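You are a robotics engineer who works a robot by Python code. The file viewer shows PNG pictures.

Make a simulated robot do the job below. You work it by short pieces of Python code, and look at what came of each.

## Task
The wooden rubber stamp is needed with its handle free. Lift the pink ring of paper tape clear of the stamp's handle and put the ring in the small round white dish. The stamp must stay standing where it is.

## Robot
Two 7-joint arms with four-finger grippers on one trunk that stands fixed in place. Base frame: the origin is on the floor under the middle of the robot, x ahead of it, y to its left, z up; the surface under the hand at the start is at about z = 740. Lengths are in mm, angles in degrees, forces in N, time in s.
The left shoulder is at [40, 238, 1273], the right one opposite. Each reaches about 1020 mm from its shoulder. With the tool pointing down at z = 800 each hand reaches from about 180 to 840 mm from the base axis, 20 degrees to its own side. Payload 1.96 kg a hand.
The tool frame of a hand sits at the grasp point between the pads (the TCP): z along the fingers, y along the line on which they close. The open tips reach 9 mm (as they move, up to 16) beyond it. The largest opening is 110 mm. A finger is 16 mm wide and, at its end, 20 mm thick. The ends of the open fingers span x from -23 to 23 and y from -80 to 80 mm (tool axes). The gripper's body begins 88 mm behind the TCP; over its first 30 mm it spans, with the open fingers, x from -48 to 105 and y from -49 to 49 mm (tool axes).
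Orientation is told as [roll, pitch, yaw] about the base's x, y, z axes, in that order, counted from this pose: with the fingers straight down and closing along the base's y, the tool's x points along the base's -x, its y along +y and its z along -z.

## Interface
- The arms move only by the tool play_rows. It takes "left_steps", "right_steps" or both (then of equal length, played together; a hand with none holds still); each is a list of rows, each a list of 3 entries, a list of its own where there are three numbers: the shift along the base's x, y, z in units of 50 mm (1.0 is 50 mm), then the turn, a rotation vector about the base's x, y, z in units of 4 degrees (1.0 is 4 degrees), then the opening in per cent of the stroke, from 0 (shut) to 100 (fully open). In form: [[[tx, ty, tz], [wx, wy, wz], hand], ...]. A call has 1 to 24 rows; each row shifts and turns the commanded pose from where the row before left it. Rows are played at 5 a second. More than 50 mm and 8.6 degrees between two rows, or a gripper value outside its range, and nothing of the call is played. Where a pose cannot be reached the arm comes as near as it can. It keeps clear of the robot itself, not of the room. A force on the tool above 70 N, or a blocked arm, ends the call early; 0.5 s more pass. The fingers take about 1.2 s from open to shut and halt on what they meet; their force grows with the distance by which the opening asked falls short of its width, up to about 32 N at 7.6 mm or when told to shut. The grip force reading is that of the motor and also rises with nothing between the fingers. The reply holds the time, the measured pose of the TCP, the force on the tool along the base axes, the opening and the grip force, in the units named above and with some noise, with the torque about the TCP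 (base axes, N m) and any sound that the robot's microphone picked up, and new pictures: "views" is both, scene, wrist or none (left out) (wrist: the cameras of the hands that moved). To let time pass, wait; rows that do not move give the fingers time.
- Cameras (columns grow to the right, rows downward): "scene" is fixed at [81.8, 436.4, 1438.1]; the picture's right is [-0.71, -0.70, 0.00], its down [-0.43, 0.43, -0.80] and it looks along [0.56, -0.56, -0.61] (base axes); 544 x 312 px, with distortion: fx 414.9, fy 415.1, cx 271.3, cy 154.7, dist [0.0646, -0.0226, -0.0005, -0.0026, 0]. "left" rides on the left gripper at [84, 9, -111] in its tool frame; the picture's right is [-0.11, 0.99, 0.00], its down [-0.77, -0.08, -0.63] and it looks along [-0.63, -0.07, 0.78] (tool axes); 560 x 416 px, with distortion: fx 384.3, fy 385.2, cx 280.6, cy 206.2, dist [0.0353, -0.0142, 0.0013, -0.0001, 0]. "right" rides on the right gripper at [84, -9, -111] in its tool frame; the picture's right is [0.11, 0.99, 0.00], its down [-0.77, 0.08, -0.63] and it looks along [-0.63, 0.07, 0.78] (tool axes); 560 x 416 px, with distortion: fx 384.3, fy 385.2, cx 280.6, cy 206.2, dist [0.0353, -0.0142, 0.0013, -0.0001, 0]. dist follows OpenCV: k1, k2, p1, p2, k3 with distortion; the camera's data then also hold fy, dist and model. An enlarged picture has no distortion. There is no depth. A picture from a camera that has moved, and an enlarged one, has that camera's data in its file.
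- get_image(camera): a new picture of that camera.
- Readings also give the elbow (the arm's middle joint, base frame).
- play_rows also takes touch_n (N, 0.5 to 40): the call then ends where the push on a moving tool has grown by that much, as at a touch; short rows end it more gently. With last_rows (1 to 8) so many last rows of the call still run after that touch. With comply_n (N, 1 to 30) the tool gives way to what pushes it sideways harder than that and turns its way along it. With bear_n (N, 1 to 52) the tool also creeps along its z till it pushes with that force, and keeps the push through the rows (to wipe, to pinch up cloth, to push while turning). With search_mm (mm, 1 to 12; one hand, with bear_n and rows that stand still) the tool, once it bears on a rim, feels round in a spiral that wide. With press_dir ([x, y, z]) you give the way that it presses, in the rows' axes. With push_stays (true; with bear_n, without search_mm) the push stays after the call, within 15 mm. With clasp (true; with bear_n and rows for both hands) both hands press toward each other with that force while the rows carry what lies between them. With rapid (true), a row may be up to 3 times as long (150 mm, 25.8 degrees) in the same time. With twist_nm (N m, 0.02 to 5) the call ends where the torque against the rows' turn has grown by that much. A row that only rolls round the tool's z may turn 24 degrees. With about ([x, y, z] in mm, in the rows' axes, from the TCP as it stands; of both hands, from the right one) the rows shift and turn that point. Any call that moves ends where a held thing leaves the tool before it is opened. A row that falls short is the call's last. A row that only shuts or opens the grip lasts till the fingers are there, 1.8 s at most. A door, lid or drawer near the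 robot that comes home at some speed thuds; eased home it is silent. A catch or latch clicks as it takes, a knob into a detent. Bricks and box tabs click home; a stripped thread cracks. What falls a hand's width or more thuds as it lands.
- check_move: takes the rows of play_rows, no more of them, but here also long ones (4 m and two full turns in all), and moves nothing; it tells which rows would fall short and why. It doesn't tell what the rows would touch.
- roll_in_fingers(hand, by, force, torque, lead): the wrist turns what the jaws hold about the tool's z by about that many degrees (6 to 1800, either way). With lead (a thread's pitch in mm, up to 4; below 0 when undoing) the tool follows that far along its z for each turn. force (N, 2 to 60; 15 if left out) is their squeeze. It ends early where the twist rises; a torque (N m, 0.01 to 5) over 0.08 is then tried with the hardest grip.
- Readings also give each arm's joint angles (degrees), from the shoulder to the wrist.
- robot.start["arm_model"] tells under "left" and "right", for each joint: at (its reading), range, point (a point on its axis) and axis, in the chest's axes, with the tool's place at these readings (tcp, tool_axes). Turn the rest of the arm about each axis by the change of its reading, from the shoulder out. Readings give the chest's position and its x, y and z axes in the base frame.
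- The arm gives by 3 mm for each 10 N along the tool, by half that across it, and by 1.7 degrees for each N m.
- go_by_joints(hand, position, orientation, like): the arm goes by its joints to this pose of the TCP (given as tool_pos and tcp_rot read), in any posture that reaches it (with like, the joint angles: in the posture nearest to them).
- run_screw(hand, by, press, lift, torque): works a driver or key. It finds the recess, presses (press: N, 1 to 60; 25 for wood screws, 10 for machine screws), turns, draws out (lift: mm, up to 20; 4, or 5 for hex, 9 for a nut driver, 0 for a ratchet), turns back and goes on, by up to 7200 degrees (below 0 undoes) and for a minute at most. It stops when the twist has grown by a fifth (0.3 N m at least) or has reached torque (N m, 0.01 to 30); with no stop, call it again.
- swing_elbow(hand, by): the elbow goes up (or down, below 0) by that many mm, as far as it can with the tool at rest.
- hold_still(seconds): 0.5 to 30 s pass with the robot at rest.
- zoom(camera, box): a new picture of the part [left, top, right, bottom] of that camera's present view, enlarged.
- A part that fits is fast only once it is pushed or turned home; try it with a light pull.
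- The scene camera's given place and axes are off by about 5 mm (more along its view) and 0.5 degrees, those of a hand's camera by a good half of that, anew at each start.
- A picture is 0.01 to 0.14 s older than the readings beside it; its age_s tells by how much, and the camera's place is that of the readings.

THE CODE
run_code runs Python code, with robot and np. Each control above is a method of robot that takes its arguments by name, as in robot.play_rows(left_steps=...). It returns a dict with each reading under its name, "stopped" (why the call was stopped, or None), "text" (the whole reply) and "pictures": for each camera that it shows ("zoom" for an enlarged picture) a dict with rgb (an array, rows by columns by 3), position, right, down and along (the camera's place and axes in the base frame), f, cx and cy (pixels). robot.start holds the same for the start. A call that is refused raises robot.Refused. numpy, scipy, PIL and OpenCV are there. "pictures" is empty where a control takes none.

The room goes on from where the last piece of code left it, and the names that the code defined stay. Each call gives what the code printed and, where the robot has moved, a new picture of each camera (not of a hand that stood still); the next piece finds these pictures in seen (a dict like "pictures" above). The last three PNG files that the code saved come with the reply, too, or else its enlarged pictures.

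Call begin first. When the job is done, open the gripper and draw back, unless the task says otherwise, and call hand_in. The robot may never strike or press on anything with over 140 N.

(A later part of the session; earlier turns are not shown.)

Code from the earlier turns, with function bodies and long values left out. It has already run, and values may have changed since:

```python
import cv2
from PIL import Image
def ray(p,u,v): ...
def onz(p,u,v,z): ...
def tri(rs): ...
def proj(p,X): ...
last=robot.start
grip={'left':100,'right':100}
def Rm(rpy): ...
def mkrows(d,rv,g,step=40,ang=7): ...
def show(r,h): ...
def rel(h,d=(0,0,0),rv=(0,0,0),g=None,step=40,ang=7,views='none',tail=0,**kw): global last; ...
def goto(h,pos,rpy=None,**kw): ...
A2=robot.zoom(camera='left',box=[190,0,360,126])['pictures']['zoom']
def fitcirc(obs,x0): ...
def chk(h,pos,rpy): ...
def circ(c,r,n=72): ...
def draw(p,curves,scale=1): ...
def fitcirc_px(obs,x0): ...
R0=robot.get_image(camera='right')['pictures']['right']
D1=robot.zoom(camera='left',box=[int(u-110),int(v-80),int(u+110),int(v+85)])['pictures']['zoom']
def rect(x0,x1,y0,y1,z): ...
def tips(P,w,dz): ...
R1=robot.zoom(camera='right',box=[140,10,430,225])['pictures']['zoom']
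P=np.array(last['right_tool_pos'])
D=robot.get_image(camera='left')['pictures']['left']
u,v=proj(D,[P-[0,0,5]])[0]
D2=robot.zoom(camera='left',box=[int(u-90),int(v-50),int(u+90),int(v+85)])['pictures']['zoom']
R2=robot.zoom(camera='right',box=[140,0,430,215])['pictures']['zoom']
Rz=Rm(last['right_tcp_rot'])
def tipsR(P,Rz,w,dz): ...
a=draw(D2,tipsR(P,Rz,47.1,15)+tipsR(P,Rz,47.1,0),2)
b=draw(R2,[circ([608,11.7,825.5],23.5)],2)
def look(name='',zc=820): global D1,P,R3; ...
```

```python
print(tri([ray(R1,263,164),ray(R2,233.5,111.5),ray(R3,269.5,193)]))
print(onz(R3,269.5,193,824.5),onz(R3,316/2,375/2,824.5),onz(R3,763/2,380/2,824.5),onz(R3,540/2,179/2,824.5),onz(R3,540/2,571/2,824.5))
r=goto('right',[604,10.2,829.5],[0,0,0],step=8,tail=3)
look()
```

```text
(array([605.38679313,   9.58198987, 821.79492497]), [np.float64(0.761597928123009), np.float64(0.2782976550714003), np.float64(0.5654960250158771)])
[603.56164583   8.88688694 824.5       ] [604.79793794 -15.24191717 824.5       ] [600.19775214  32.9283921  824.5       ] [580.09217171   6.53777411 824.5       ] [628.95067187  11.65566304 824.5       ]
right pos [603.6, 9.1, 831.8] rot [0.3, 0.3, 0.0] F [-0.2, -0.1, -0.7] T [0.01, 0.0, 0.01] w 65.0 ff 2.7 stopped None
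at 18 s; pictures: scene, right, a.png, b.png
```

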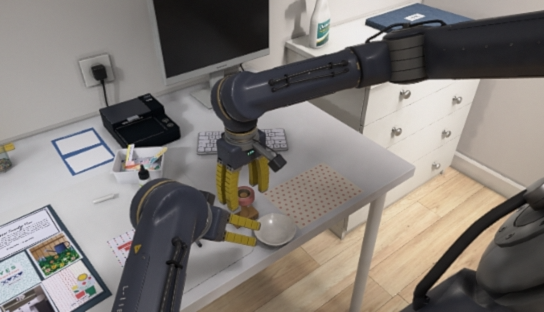

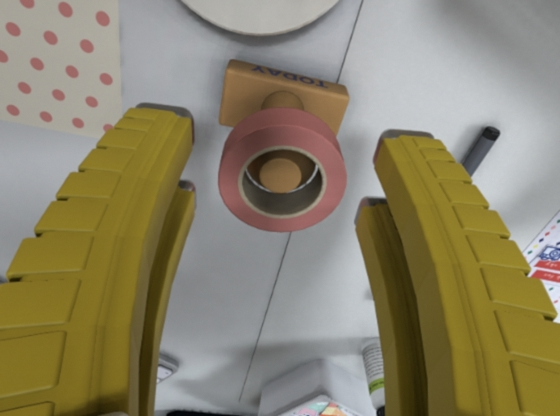

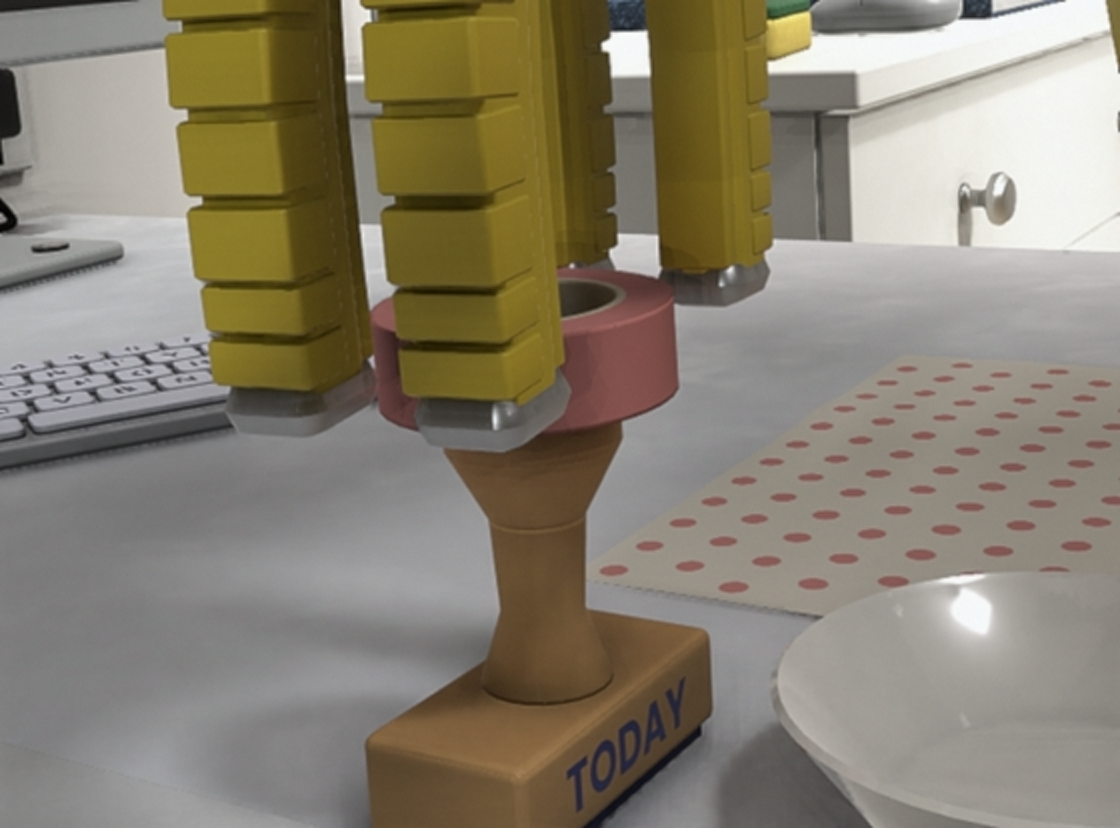

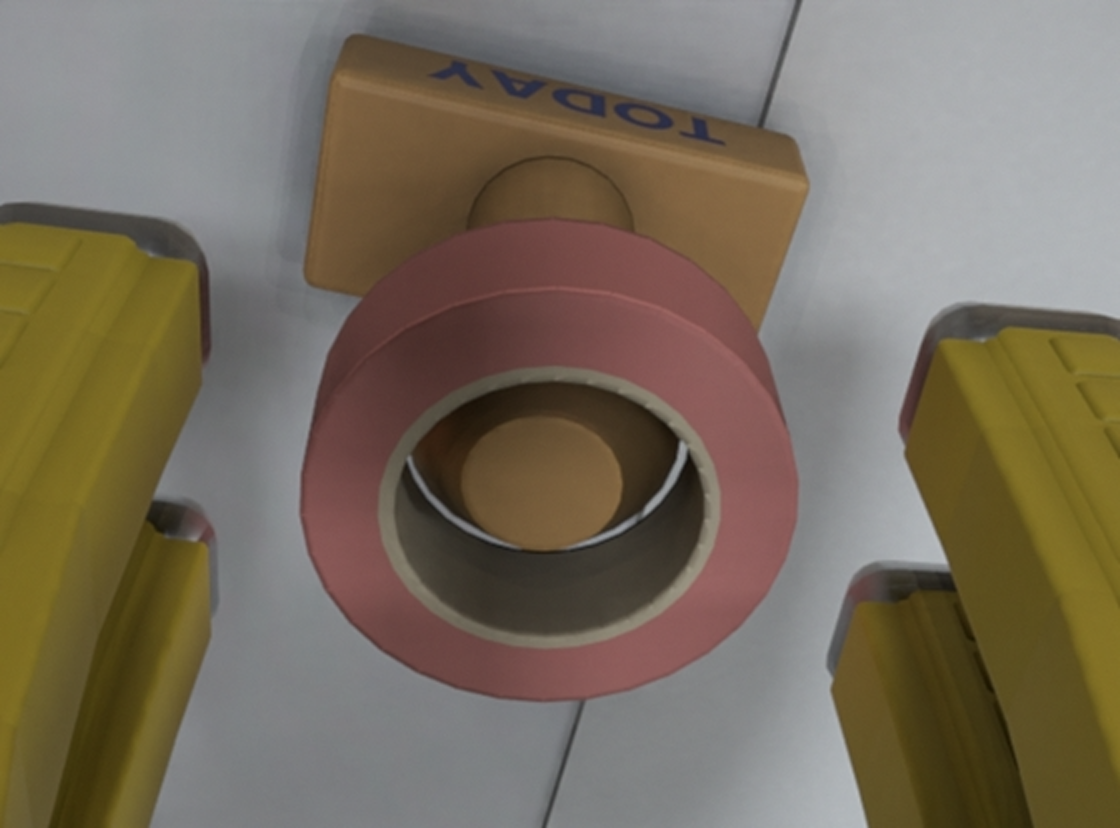

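```python
r=rel('right',[0.3,0,-2],tail=2)
r=rel('right',g=46,tail=2)
rows=[[[0,0,0],[0,0,0],g] for g in (43,41,39,37,36,36,36,36)]
r=robot.play_rows(right_steps=rows);last=r;grip['right']=36;show(r,'right')
look()
```

```text
right pos [605.4, 9.8, 829.6] rot [0.3, 0.3, 0.0] F [0.4, 0.5, 0.0] T [0.02, 0.01, 0.0] w 65.0 ff 2.4 stopped None
right pos [605.3, 9.8, 829.6] rot [0.3, 0.3, 0.0] F [0.3, 0.2, 0.9] T [0.01, 0.01, -0.01] w 52.1 ff 3.7 stopped None
right pos [605.4, 9.8, 829.6] rot [0.3, 0.3, 0.0] F [-0.3, 0.6, 0.5] T [-0.01, 0.02, 0.0] w 41.2 ff 3.2 stopped None
at 23 s; pictures: scene, right, a.png, b.png
```

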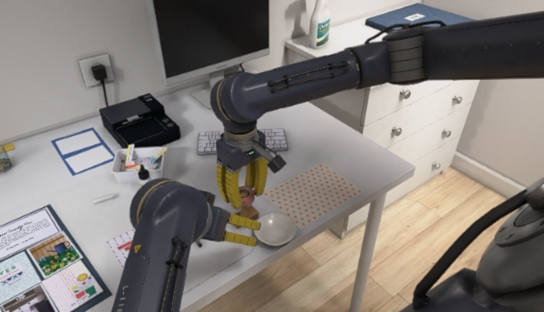

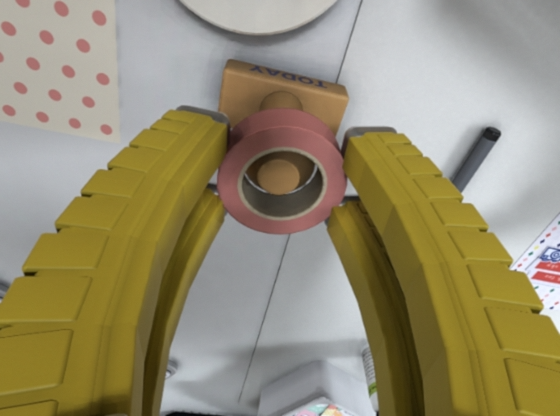

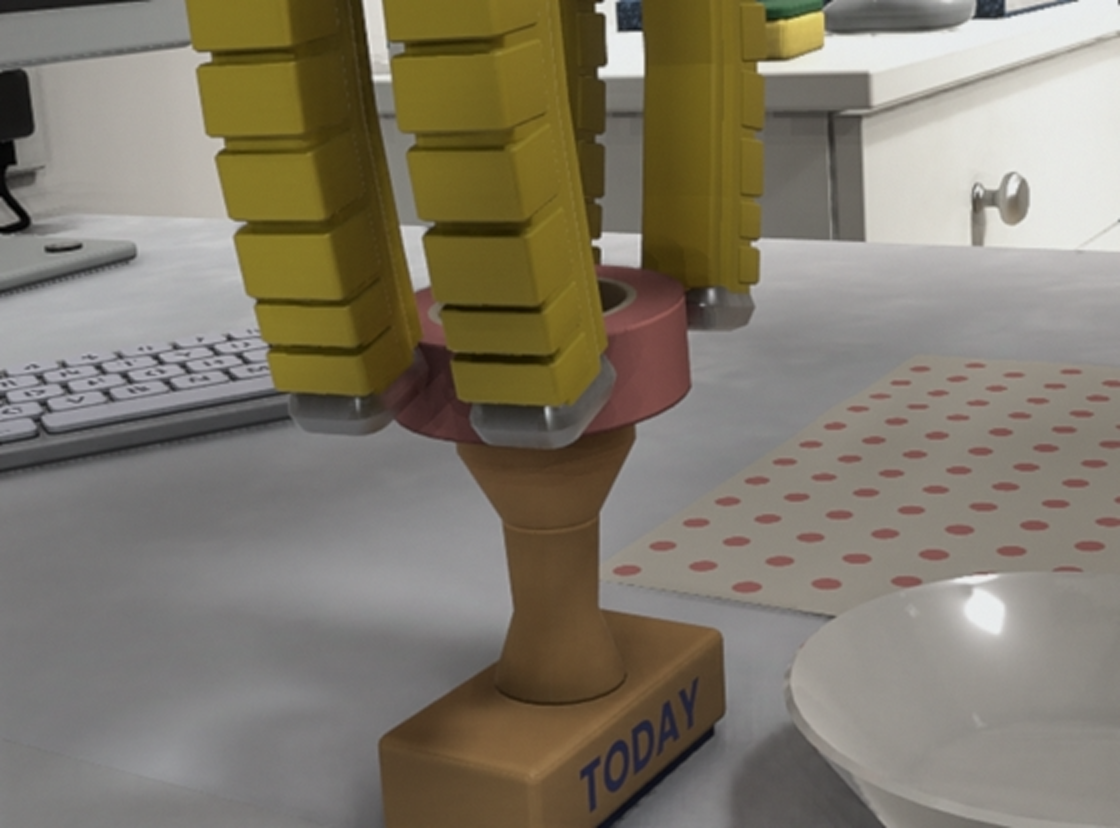

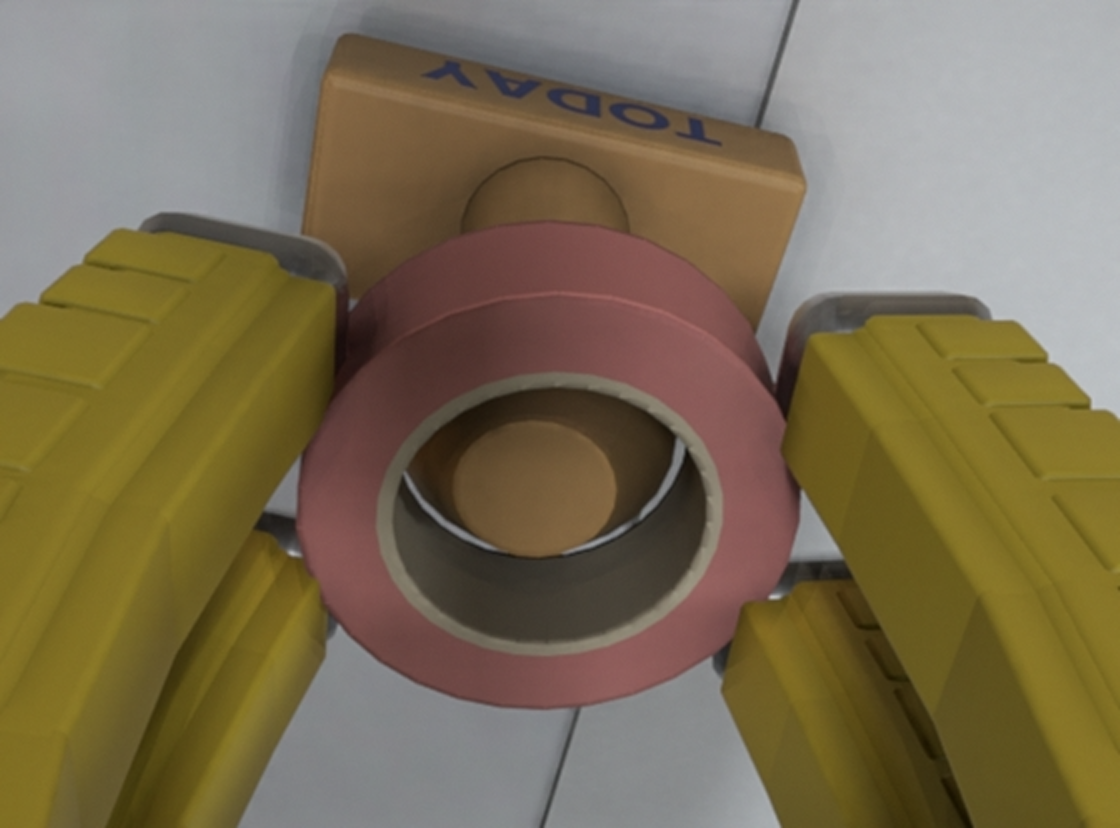

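```python
r=rel('right',g=32,tail=4)
look()
```

```text
right pos [605.5, 9.8, 830.1] rot [0.2, 0.2, 0.0] F [0.2, 0.3, 2.5] T [-0.03, 0.0, 0.01] w 39.0 ff 14.6 stopped None
at 25 s; pictures: scene, a.png, b.png
```

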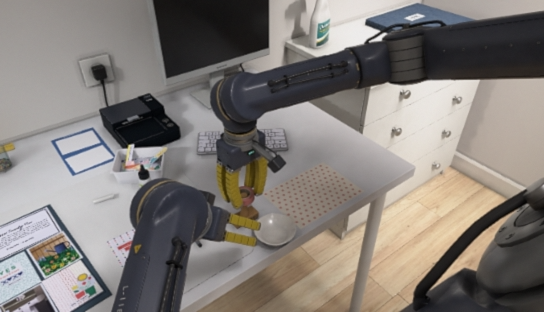

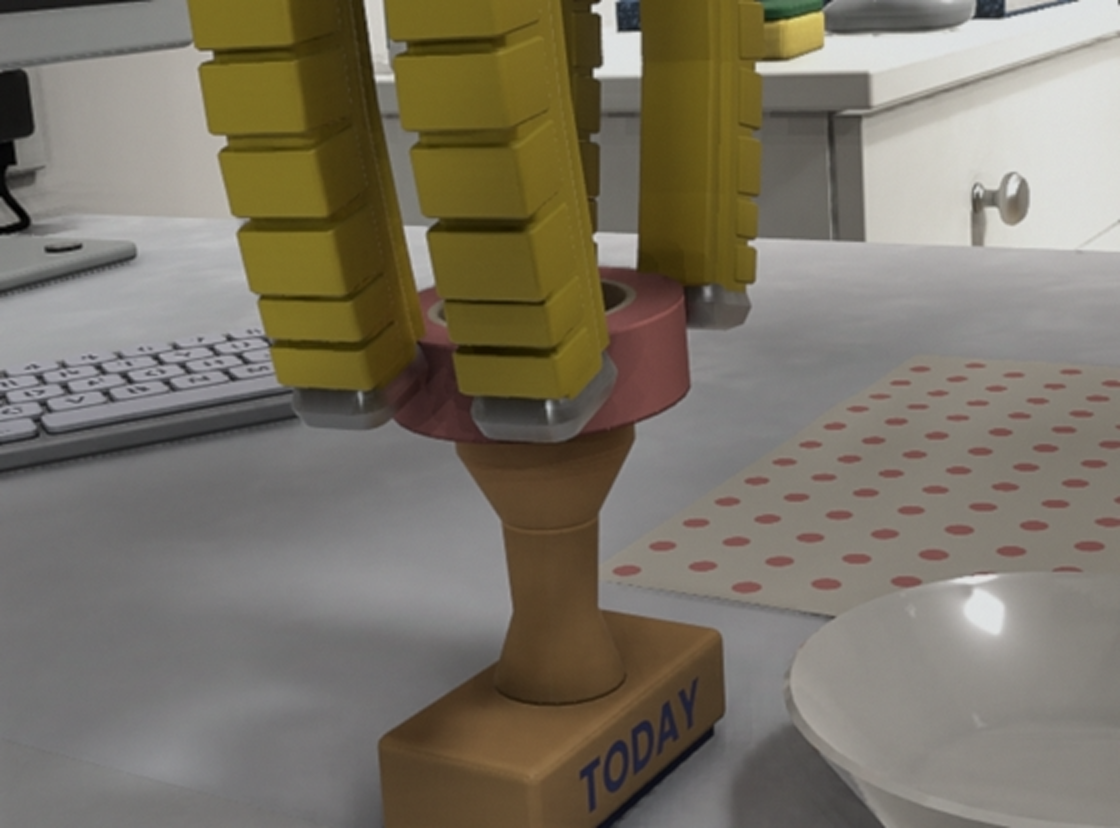

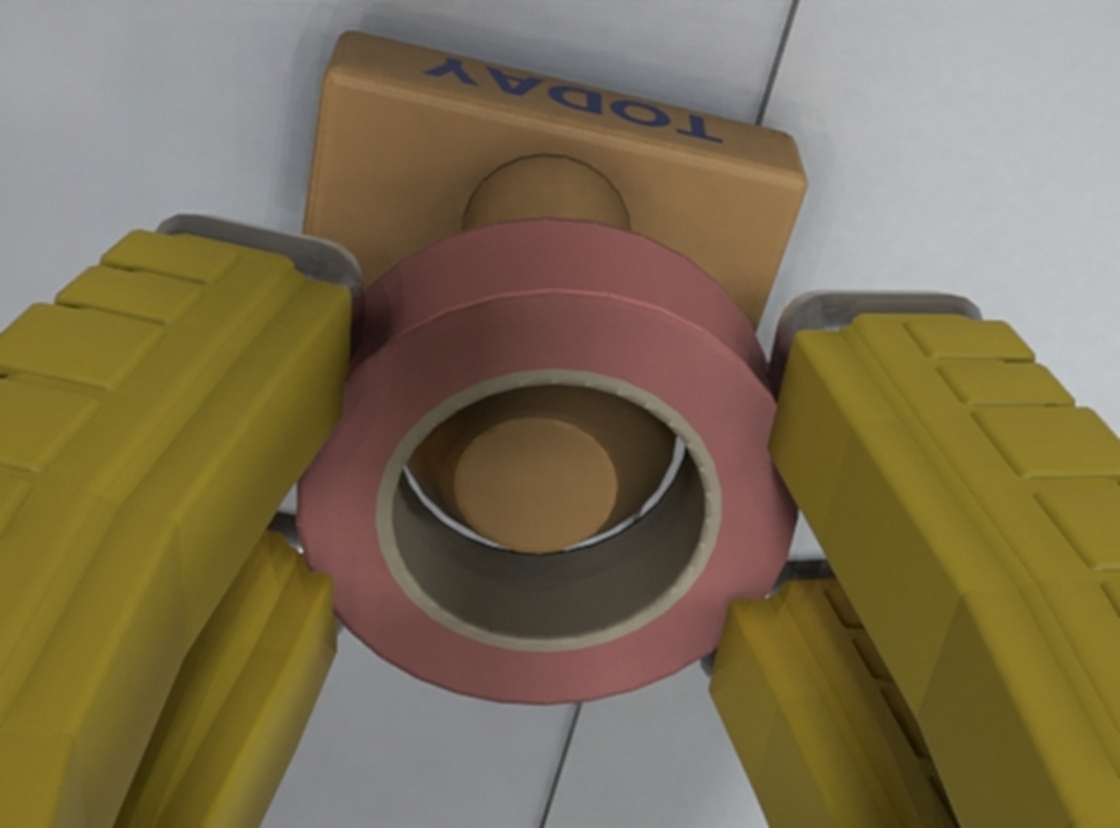

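```python
r=rel('right',[0,0,5],step=1.5,tail=3)
print(r['text'])
look()
```

```text
right pos [603.6, 9.7, 833.7] rot [0.2, 0.2, 0.0] F [0.1, 0.4, 0.1] T [-0.06, -0.02, 0.02] w 39.0 ff 14.5 stopped None
t: 26.1
left_tool_pos: [548.2, 121.2, 848.3]
left_tcp_rot: [0.3, -39.7, -60.1]
left_wrist_force: [-0.1, 0.0, -0.8]
left_mean force: [-0.1, 0.04, -0.07]
left_wrist_torque: [0.03, -0.03, -0.01]
left_grip_width: 110.1
left_finger_force: 0.0
left_joint angles: [26.8, 35.6, -40.4, 111.8, 77.0, -79.5, 9.1]
left_elbow: [230.6, 481.0, 952.4]
right_tool_pos: [603.6, 9.7, 833.7]
right_tcp_rot: [0.2, 0.2, 0.0]
right_wrist_force: [0.1, 0.4, 0.1]
right_mean force: [-0.14, 0.12, 0.09]
right_wrist_torque: [-0.06, -0.02, 0.02]
right_grip_width: 39.0
right_finger_force: 14.5
right_joint angles: [66.9, 11.6, -85.7, 78.9, 100.2, -102.6, 99.5]
right_elbow: [446.1, -293.4, 1105.7]
right joints allow a turn about the tool's z of: [70.0, -270.0]
chest position: [0.0, -0.3, 1271.9]
chest axes: [[1.0, 0.0, 0.0], [0.0, 1.0, 0.0], [0.0, 0.0, 1.0]]
at 26 s; pictures: scene, right, a.png, b.png
```

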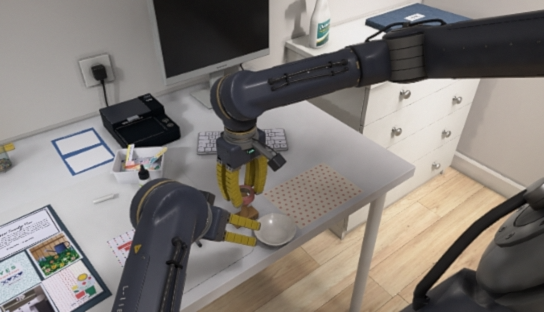

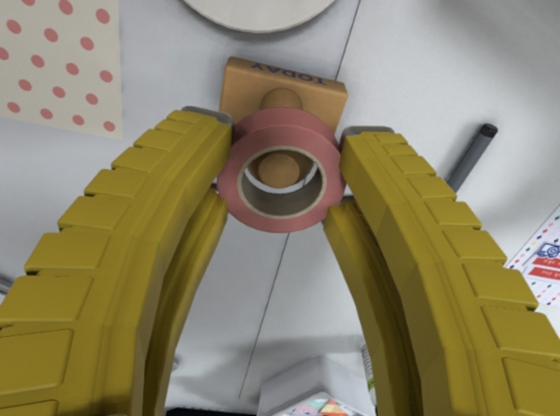

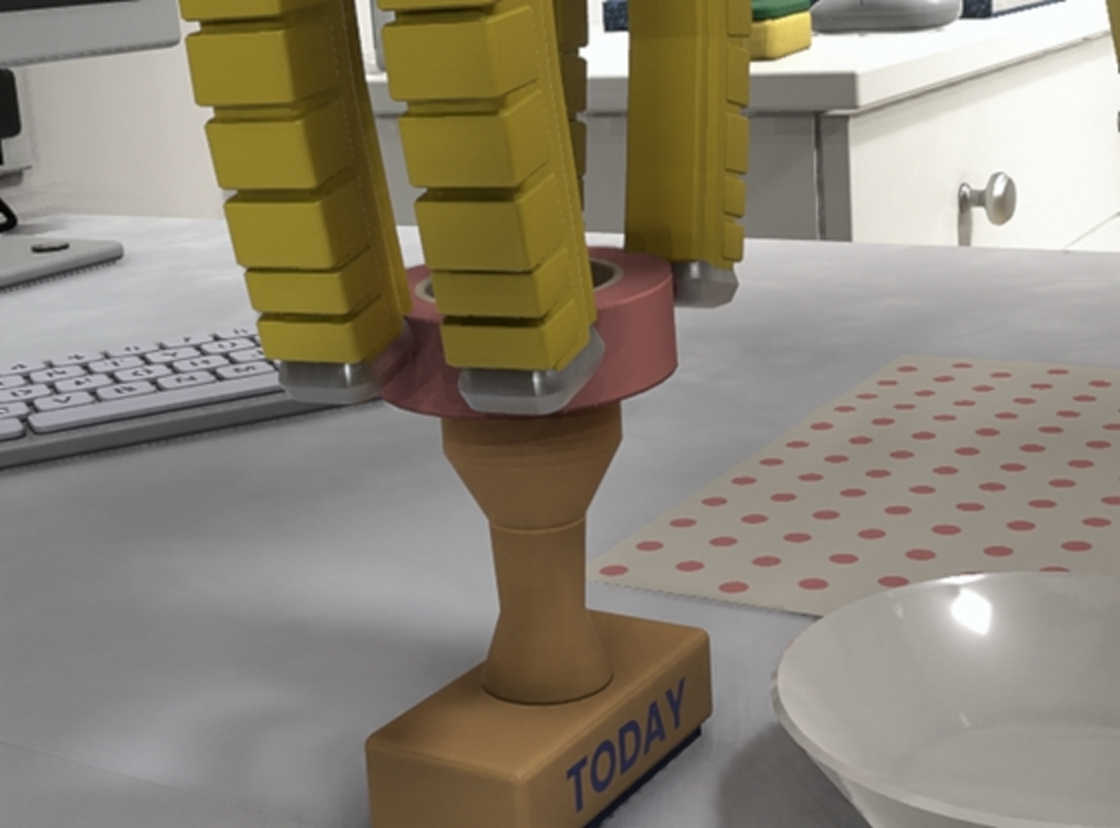

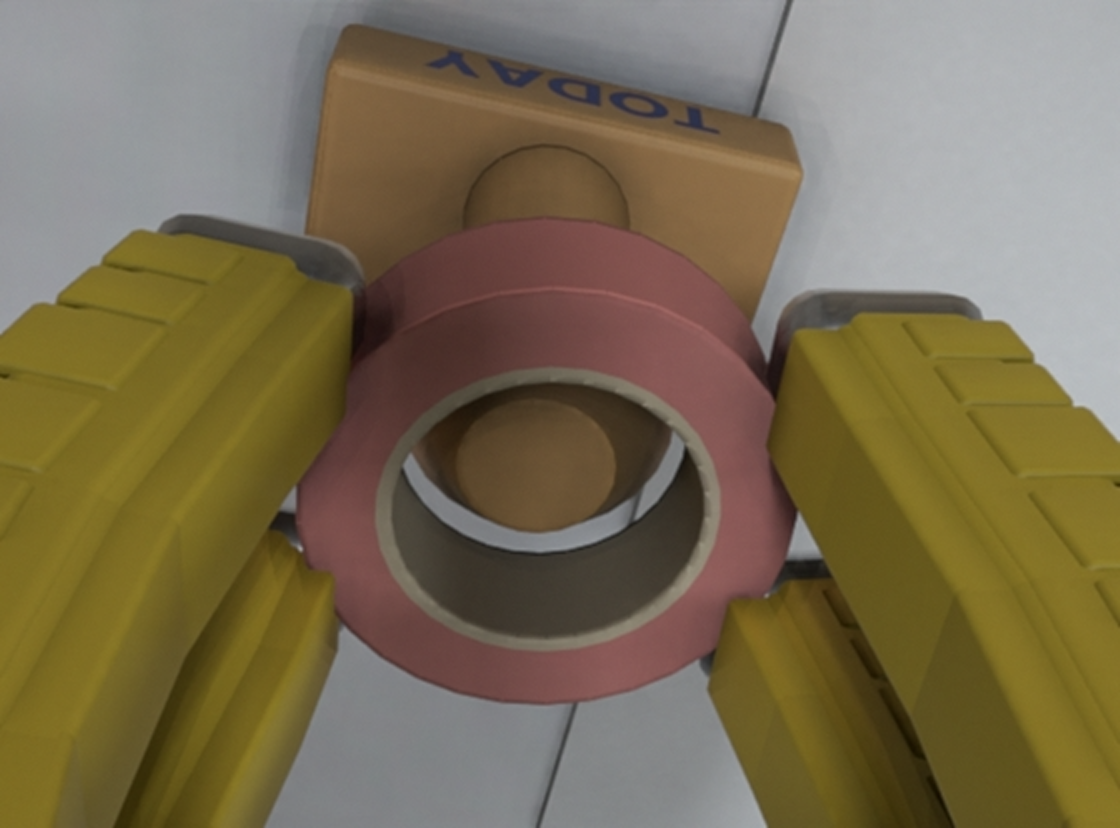

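```python
r=rel('right',[0,0,12],step=3)
r=rel('right',[0,0,28],step=8,tail=2)
look()
```

```text
right pos [603.0, 10.8, 846.3] rot [0.3, 0.2, -0.1] F [0.8, -0.5, -0.6] T [0.04, -0.03, 0.0] w 39.0 ff 13.7 stopped None
right pos [602.6, 7.1, 873.6] rot [0.2, 0.2, 0.0] F [0.5, -0.3, -0.2] T [-0.02, 0.01, 0.01] w 39.0 ff 14.2 stopped None
at 29 s; pictures: scene, right, a.png, b.png
```

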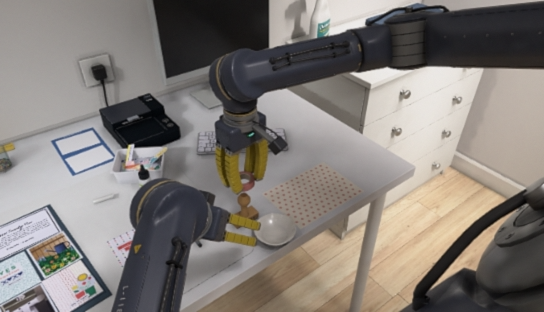

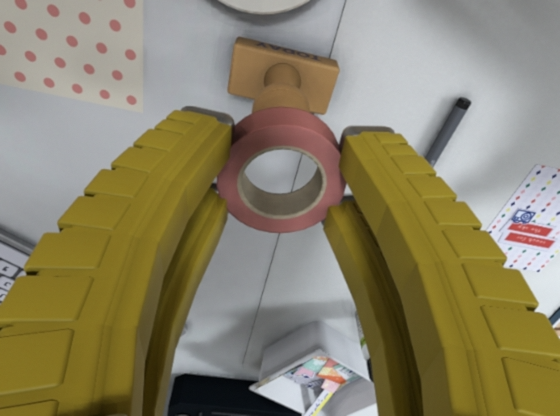

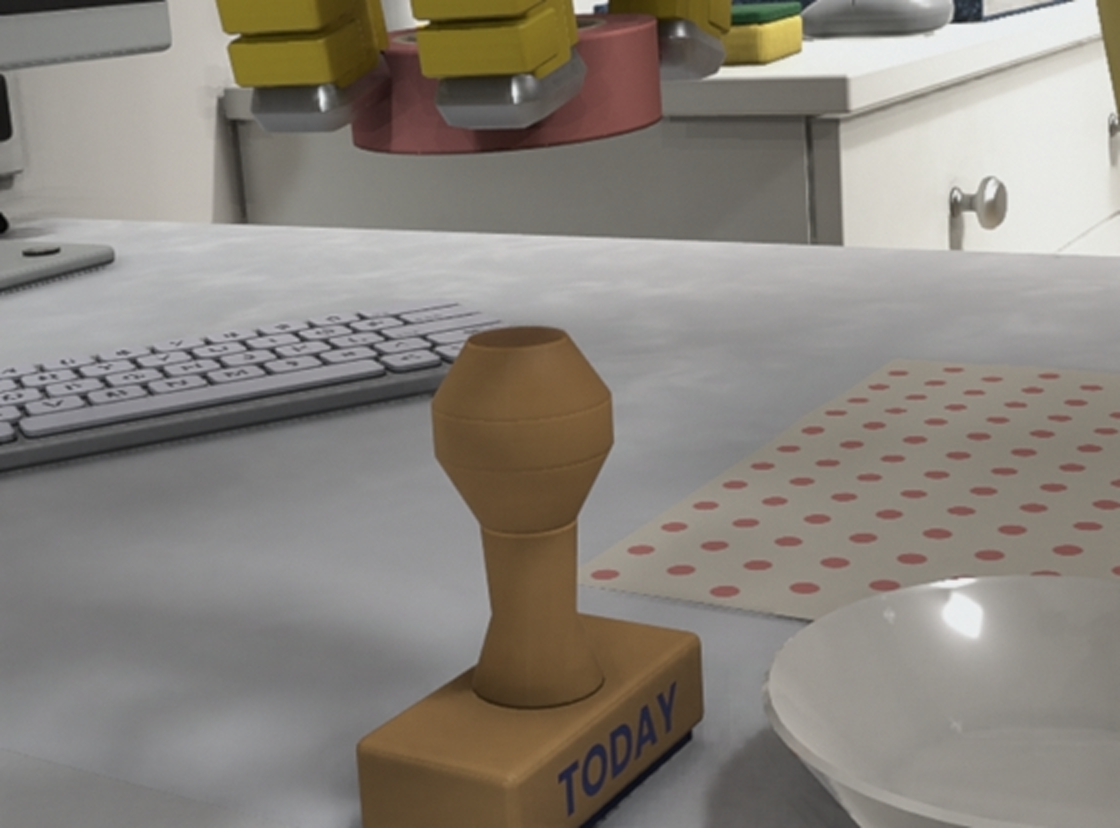

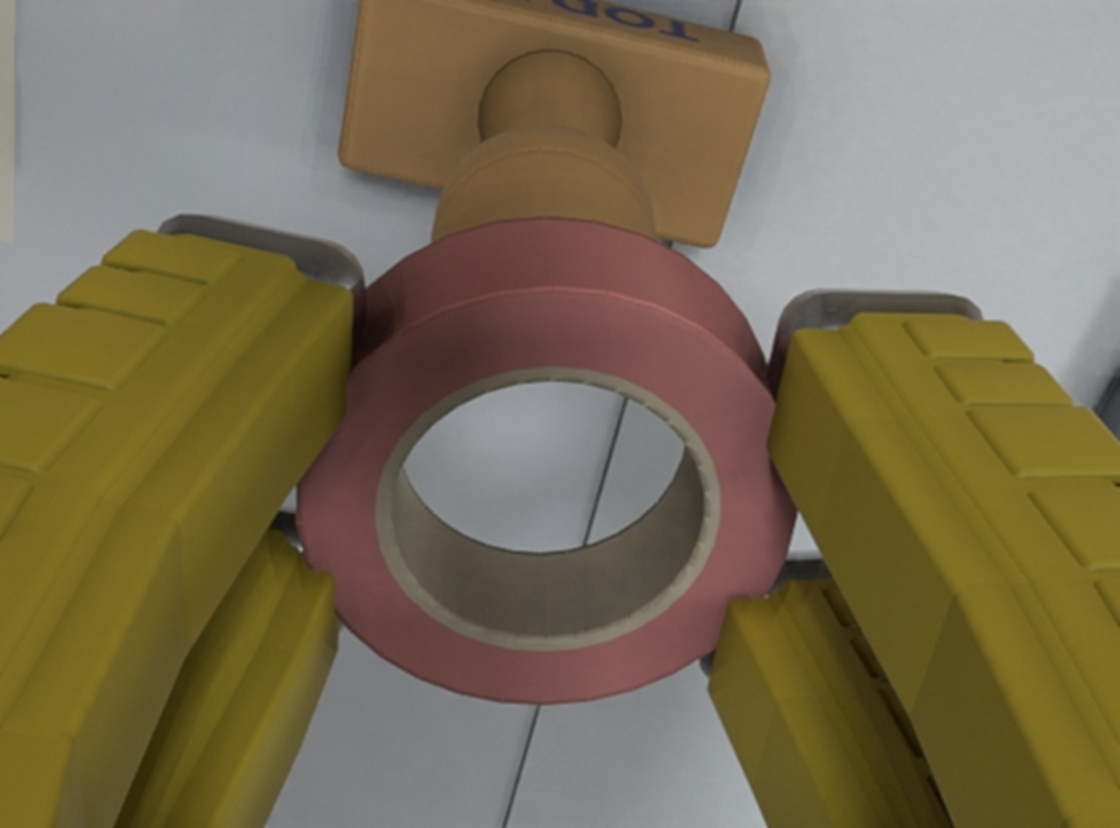

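```python
r=goto('left',[540,155,835],[0,-40,-65],step=20,tail=1)
r=goto('right',[525,-8,874],[0,0,0],step=15,tail=2)
Q0=robot.zoom(camera='right',box=[140,0,430,215])['pictures']['zoom']
r=goto('right',[525,-8,815],[0,0,0],step=12,tail=3)
look(zc=775)
Image.fromarray(Q0['rgb']).save('c.png')
```

```text
left pos [540.1, 157.5, 836.9] rot [-0.3, -40.1, -64.9] F [-1.1, 0.8, -0.1] T [-0.03, 0.01, 0.0] w 110.1 ff 0.1 stopped None
right pos [526.4, -6.2, 875.3] rot [-0.2, 0.1, 0.0] F [0.0, 0.0, 0.1] T [0.0, -0.01, 0.04] w 39.0 ff 13.9 stopped None
right pos [525.5, -6.3, 814.7] rot [-0.1, 0.0, 0.1] F [-0.2, 0.1, -0.2] T [0.01, -0.03, -0.03] w 39.0 ff 13.6 stopped None
at 33 s; pictures: scene, right, left, a.png, b.png, c.png
```

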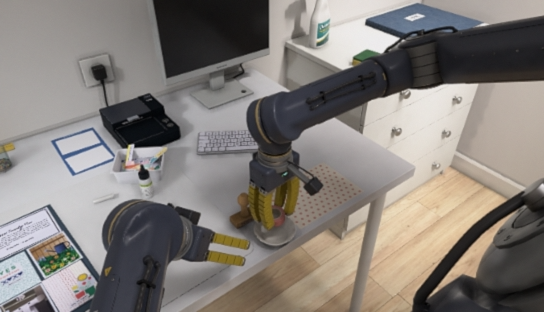

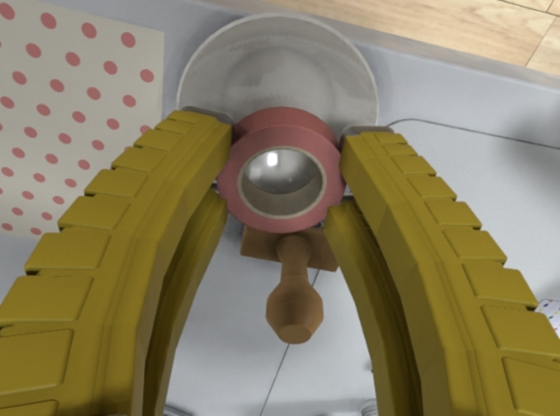

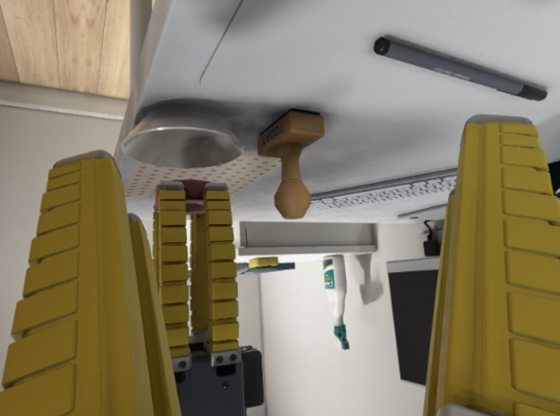

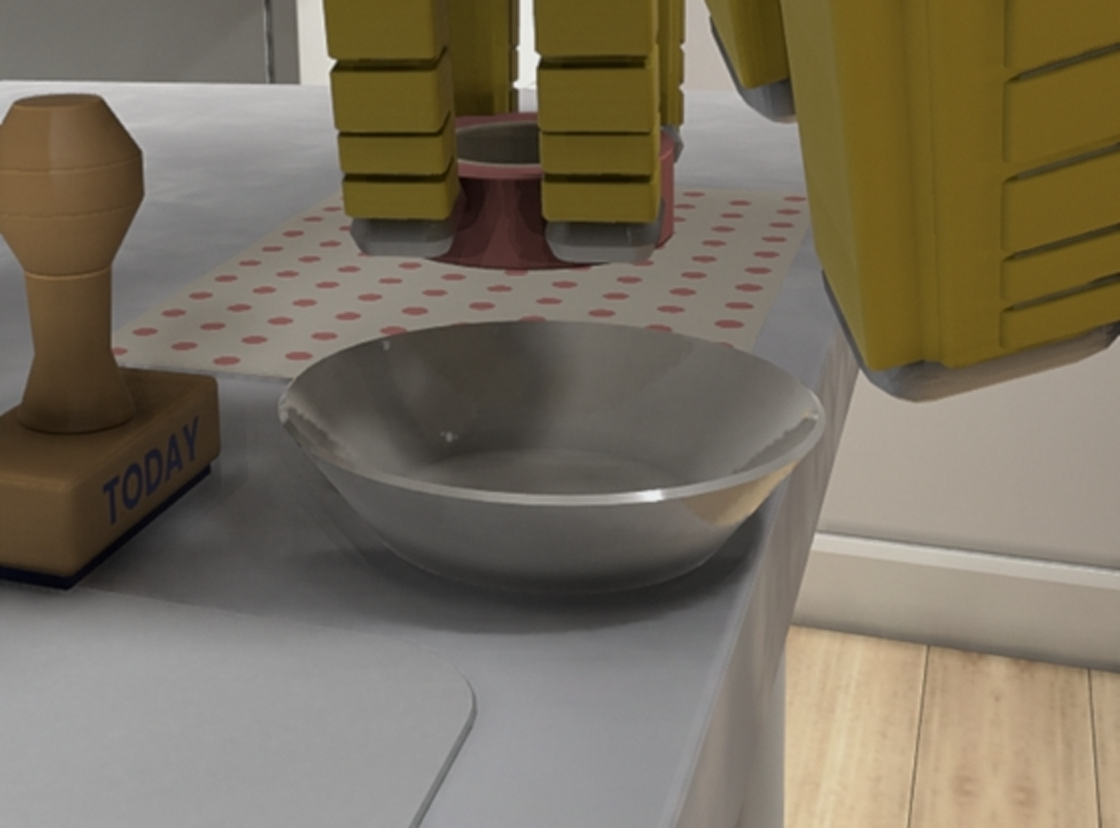

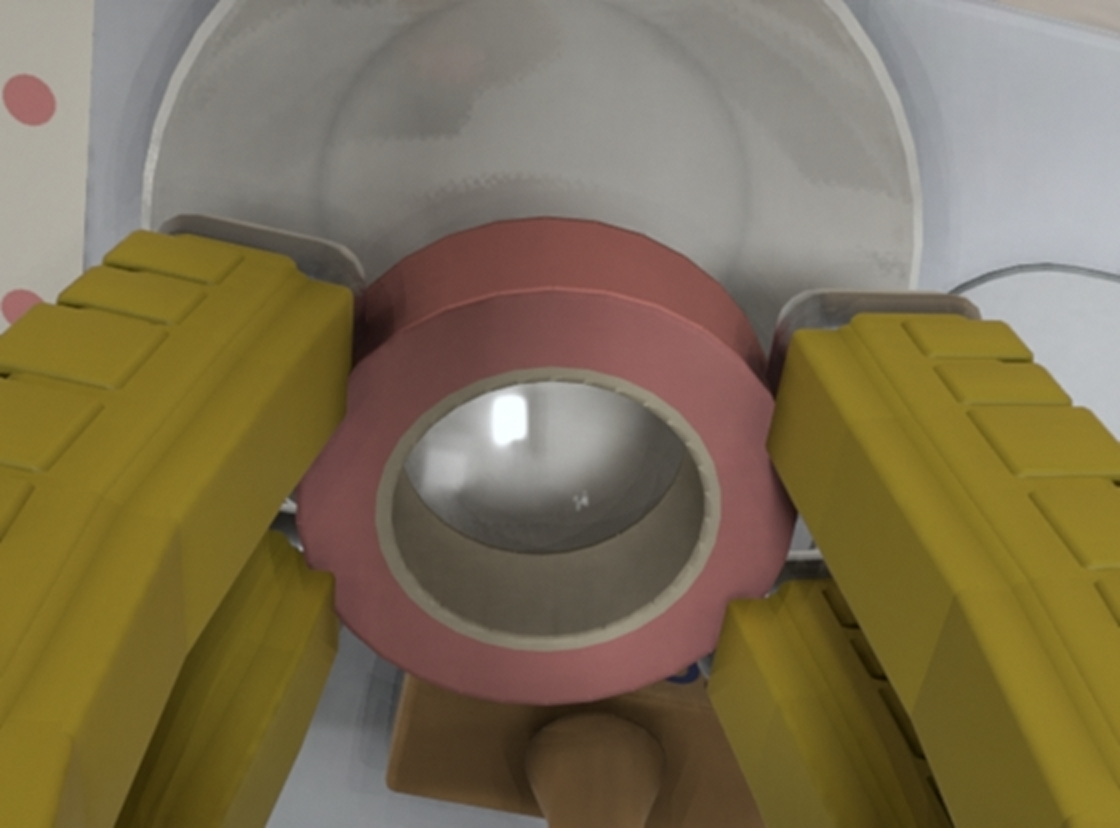

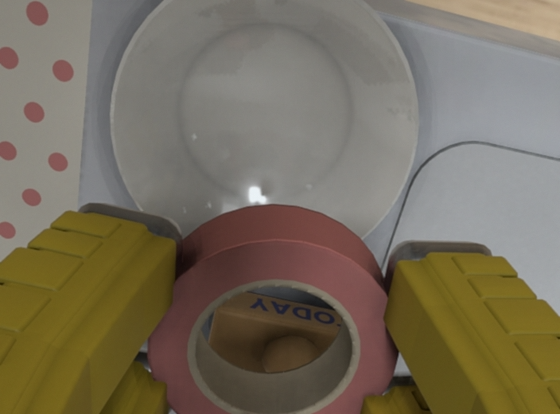

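```python
SR=seen['right']
print('rim R',fitcirc_px([(Q0,[(110,118),(418,125),(160,3),(372,5),(138,205),(388,210)]),(R3,[(71,105),(461,112),(110,1),(420,1)]),(SR,[(280,13)])],[525,-8,763,45]))
print('floor R',fitcirc_px([(Q0,[(180,105),(352,110),(266,22),(266,194)]),(R3,[(161,95),(374,100)])],[525,-8,745,27]))
print('ring top', onz(R3,274,254,P[2]-6),P)
f=lambda x,y:((1119-x)/2,(827-y)/2)
print('rim L',fitcirc_px([(D1,[f(278,408),f(826,415),f(550,320),f(550,505)]),(A2,[(85,170),(457,170),(270,356)])],[526,-7,766,45]))
print('ring L', onz(D1,*f(520,143),P[2]-5))
```

```text
rim R (array([522.3,  -8.2, 767. ,  45.2]), array([-0.15,  0.1 , -0.36,  0.47, -0.13,  0.11,  0.3 , -0.18,  0.2 ,
       -0.35, -0.05]))
floor R (array([519.3,  -8.2, 755.9,  25.9]), array([-0.04,  0.55, -0.25, -0.28,  0.27, -0.24]))
ring top [525.50658781  -6.23268493 808.7       ] [525.5  -6.3 814.7]
rim L (array([528.7,  -7.3, 763.2,  45.4]), array([ 0.22, -0.11,  0.32,  0.13,  0.14,  0.02, -0.37]))
ring L [530.83290782  -1.07349533 809.7       ]
at 33 s; pictures: none, as the robot has not moved
```

```python
r=goto('right',[523,-8.3,795],[0,0,0],step=8,tail=2)
r=goto('right',[523,-8.3,783],step=3,tail=2,touch_n=2.5)
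look(zc=765)
```

```text
right pos [522.5, -9.6, 793.8] rot [-0.1, 0.0, 0.0] F [0.2, 0.4, -0.5] T [-0.04, -0.02, 0.03] w 39.0 ff 13.0 stopped None
right pos [524.0, -8.2, 785.1] rot [-0.1, 0.1, 0.1] F [-0.4, 0.1, 0.0] T [-0.04, -0.02, -0.01] w 39.0 ff 13.2 stopped None
at 36 s; pictures: scene, right, a.png, b.png
```

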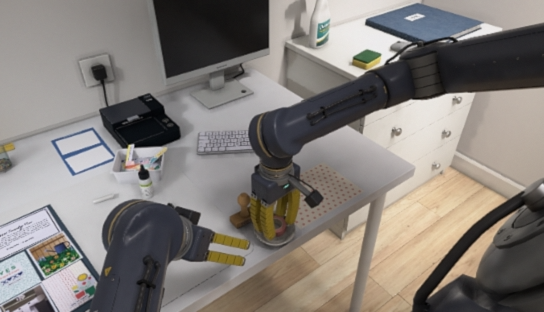

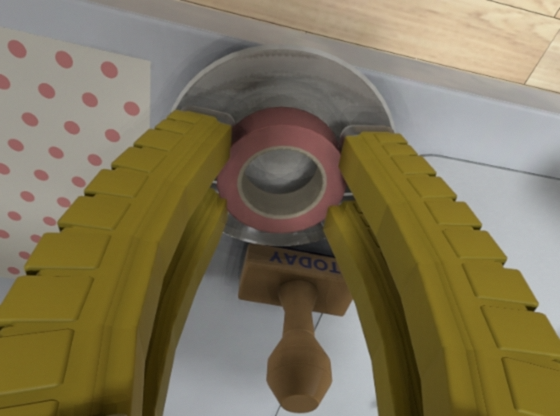

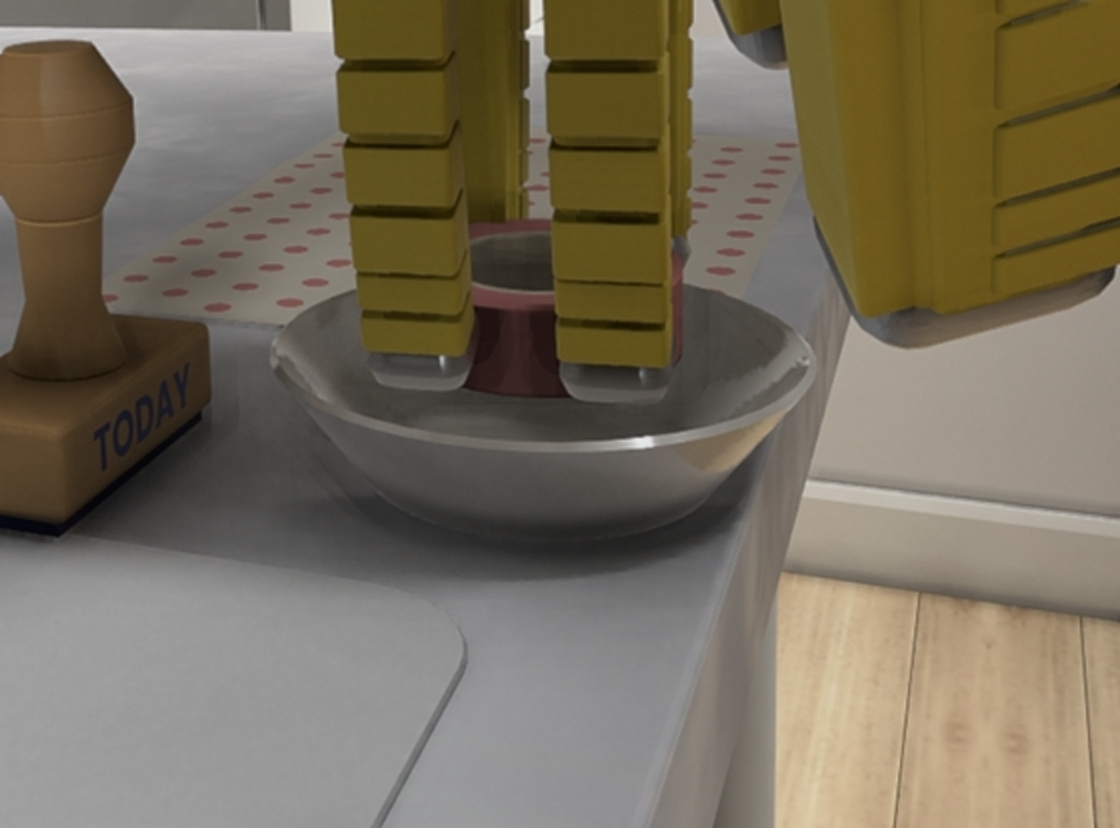

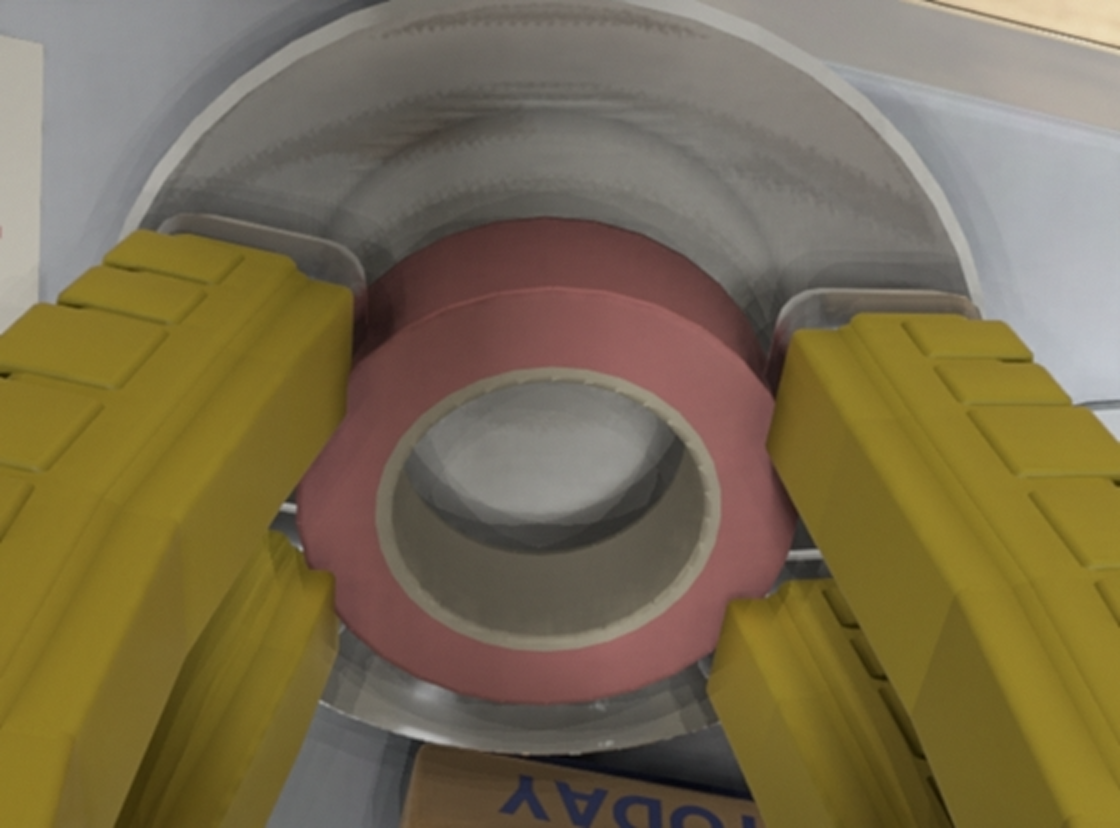

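```python
r=rel('right',[-0.5,-0.3,-7],step=1.2,tail=2,touch_n=1.8)
print(r['text'][-400:])
look(zc=765)
```

```text
right pos [523.1, -8.6, 776.7] rot [-0.1, 0.0, 0.1] F [1.3, 1.2, -0.5] T [-0.02, 0.03, 0.01] w 39.0 ff 12.6 stopped None
 -0.5]
right_mean force: [0.15, 0.07, -0.06]
right_wrist_torque: [-0.02, 0.03, 0.01]
right_grip_width: 39.0
right_finger_force: 12.6
right_joint angles: [60.3, 16.4, -89.0, 91.7, 92.3, -100.7, 107.8]
right_elbow: [416.6, -331.5, 1058.6]
right joints allow a turn about the tool's z of: [60.0, -280.0]
chest position: [0.0, -0.3, 1271.9]
chest axes: [[1.0, 0.0, 0.0], [0.0, 1.0, 0.0], [0.0, 0.0, 1.0]]
at 37 s; pictures: scene, right, a.png, b.png
```

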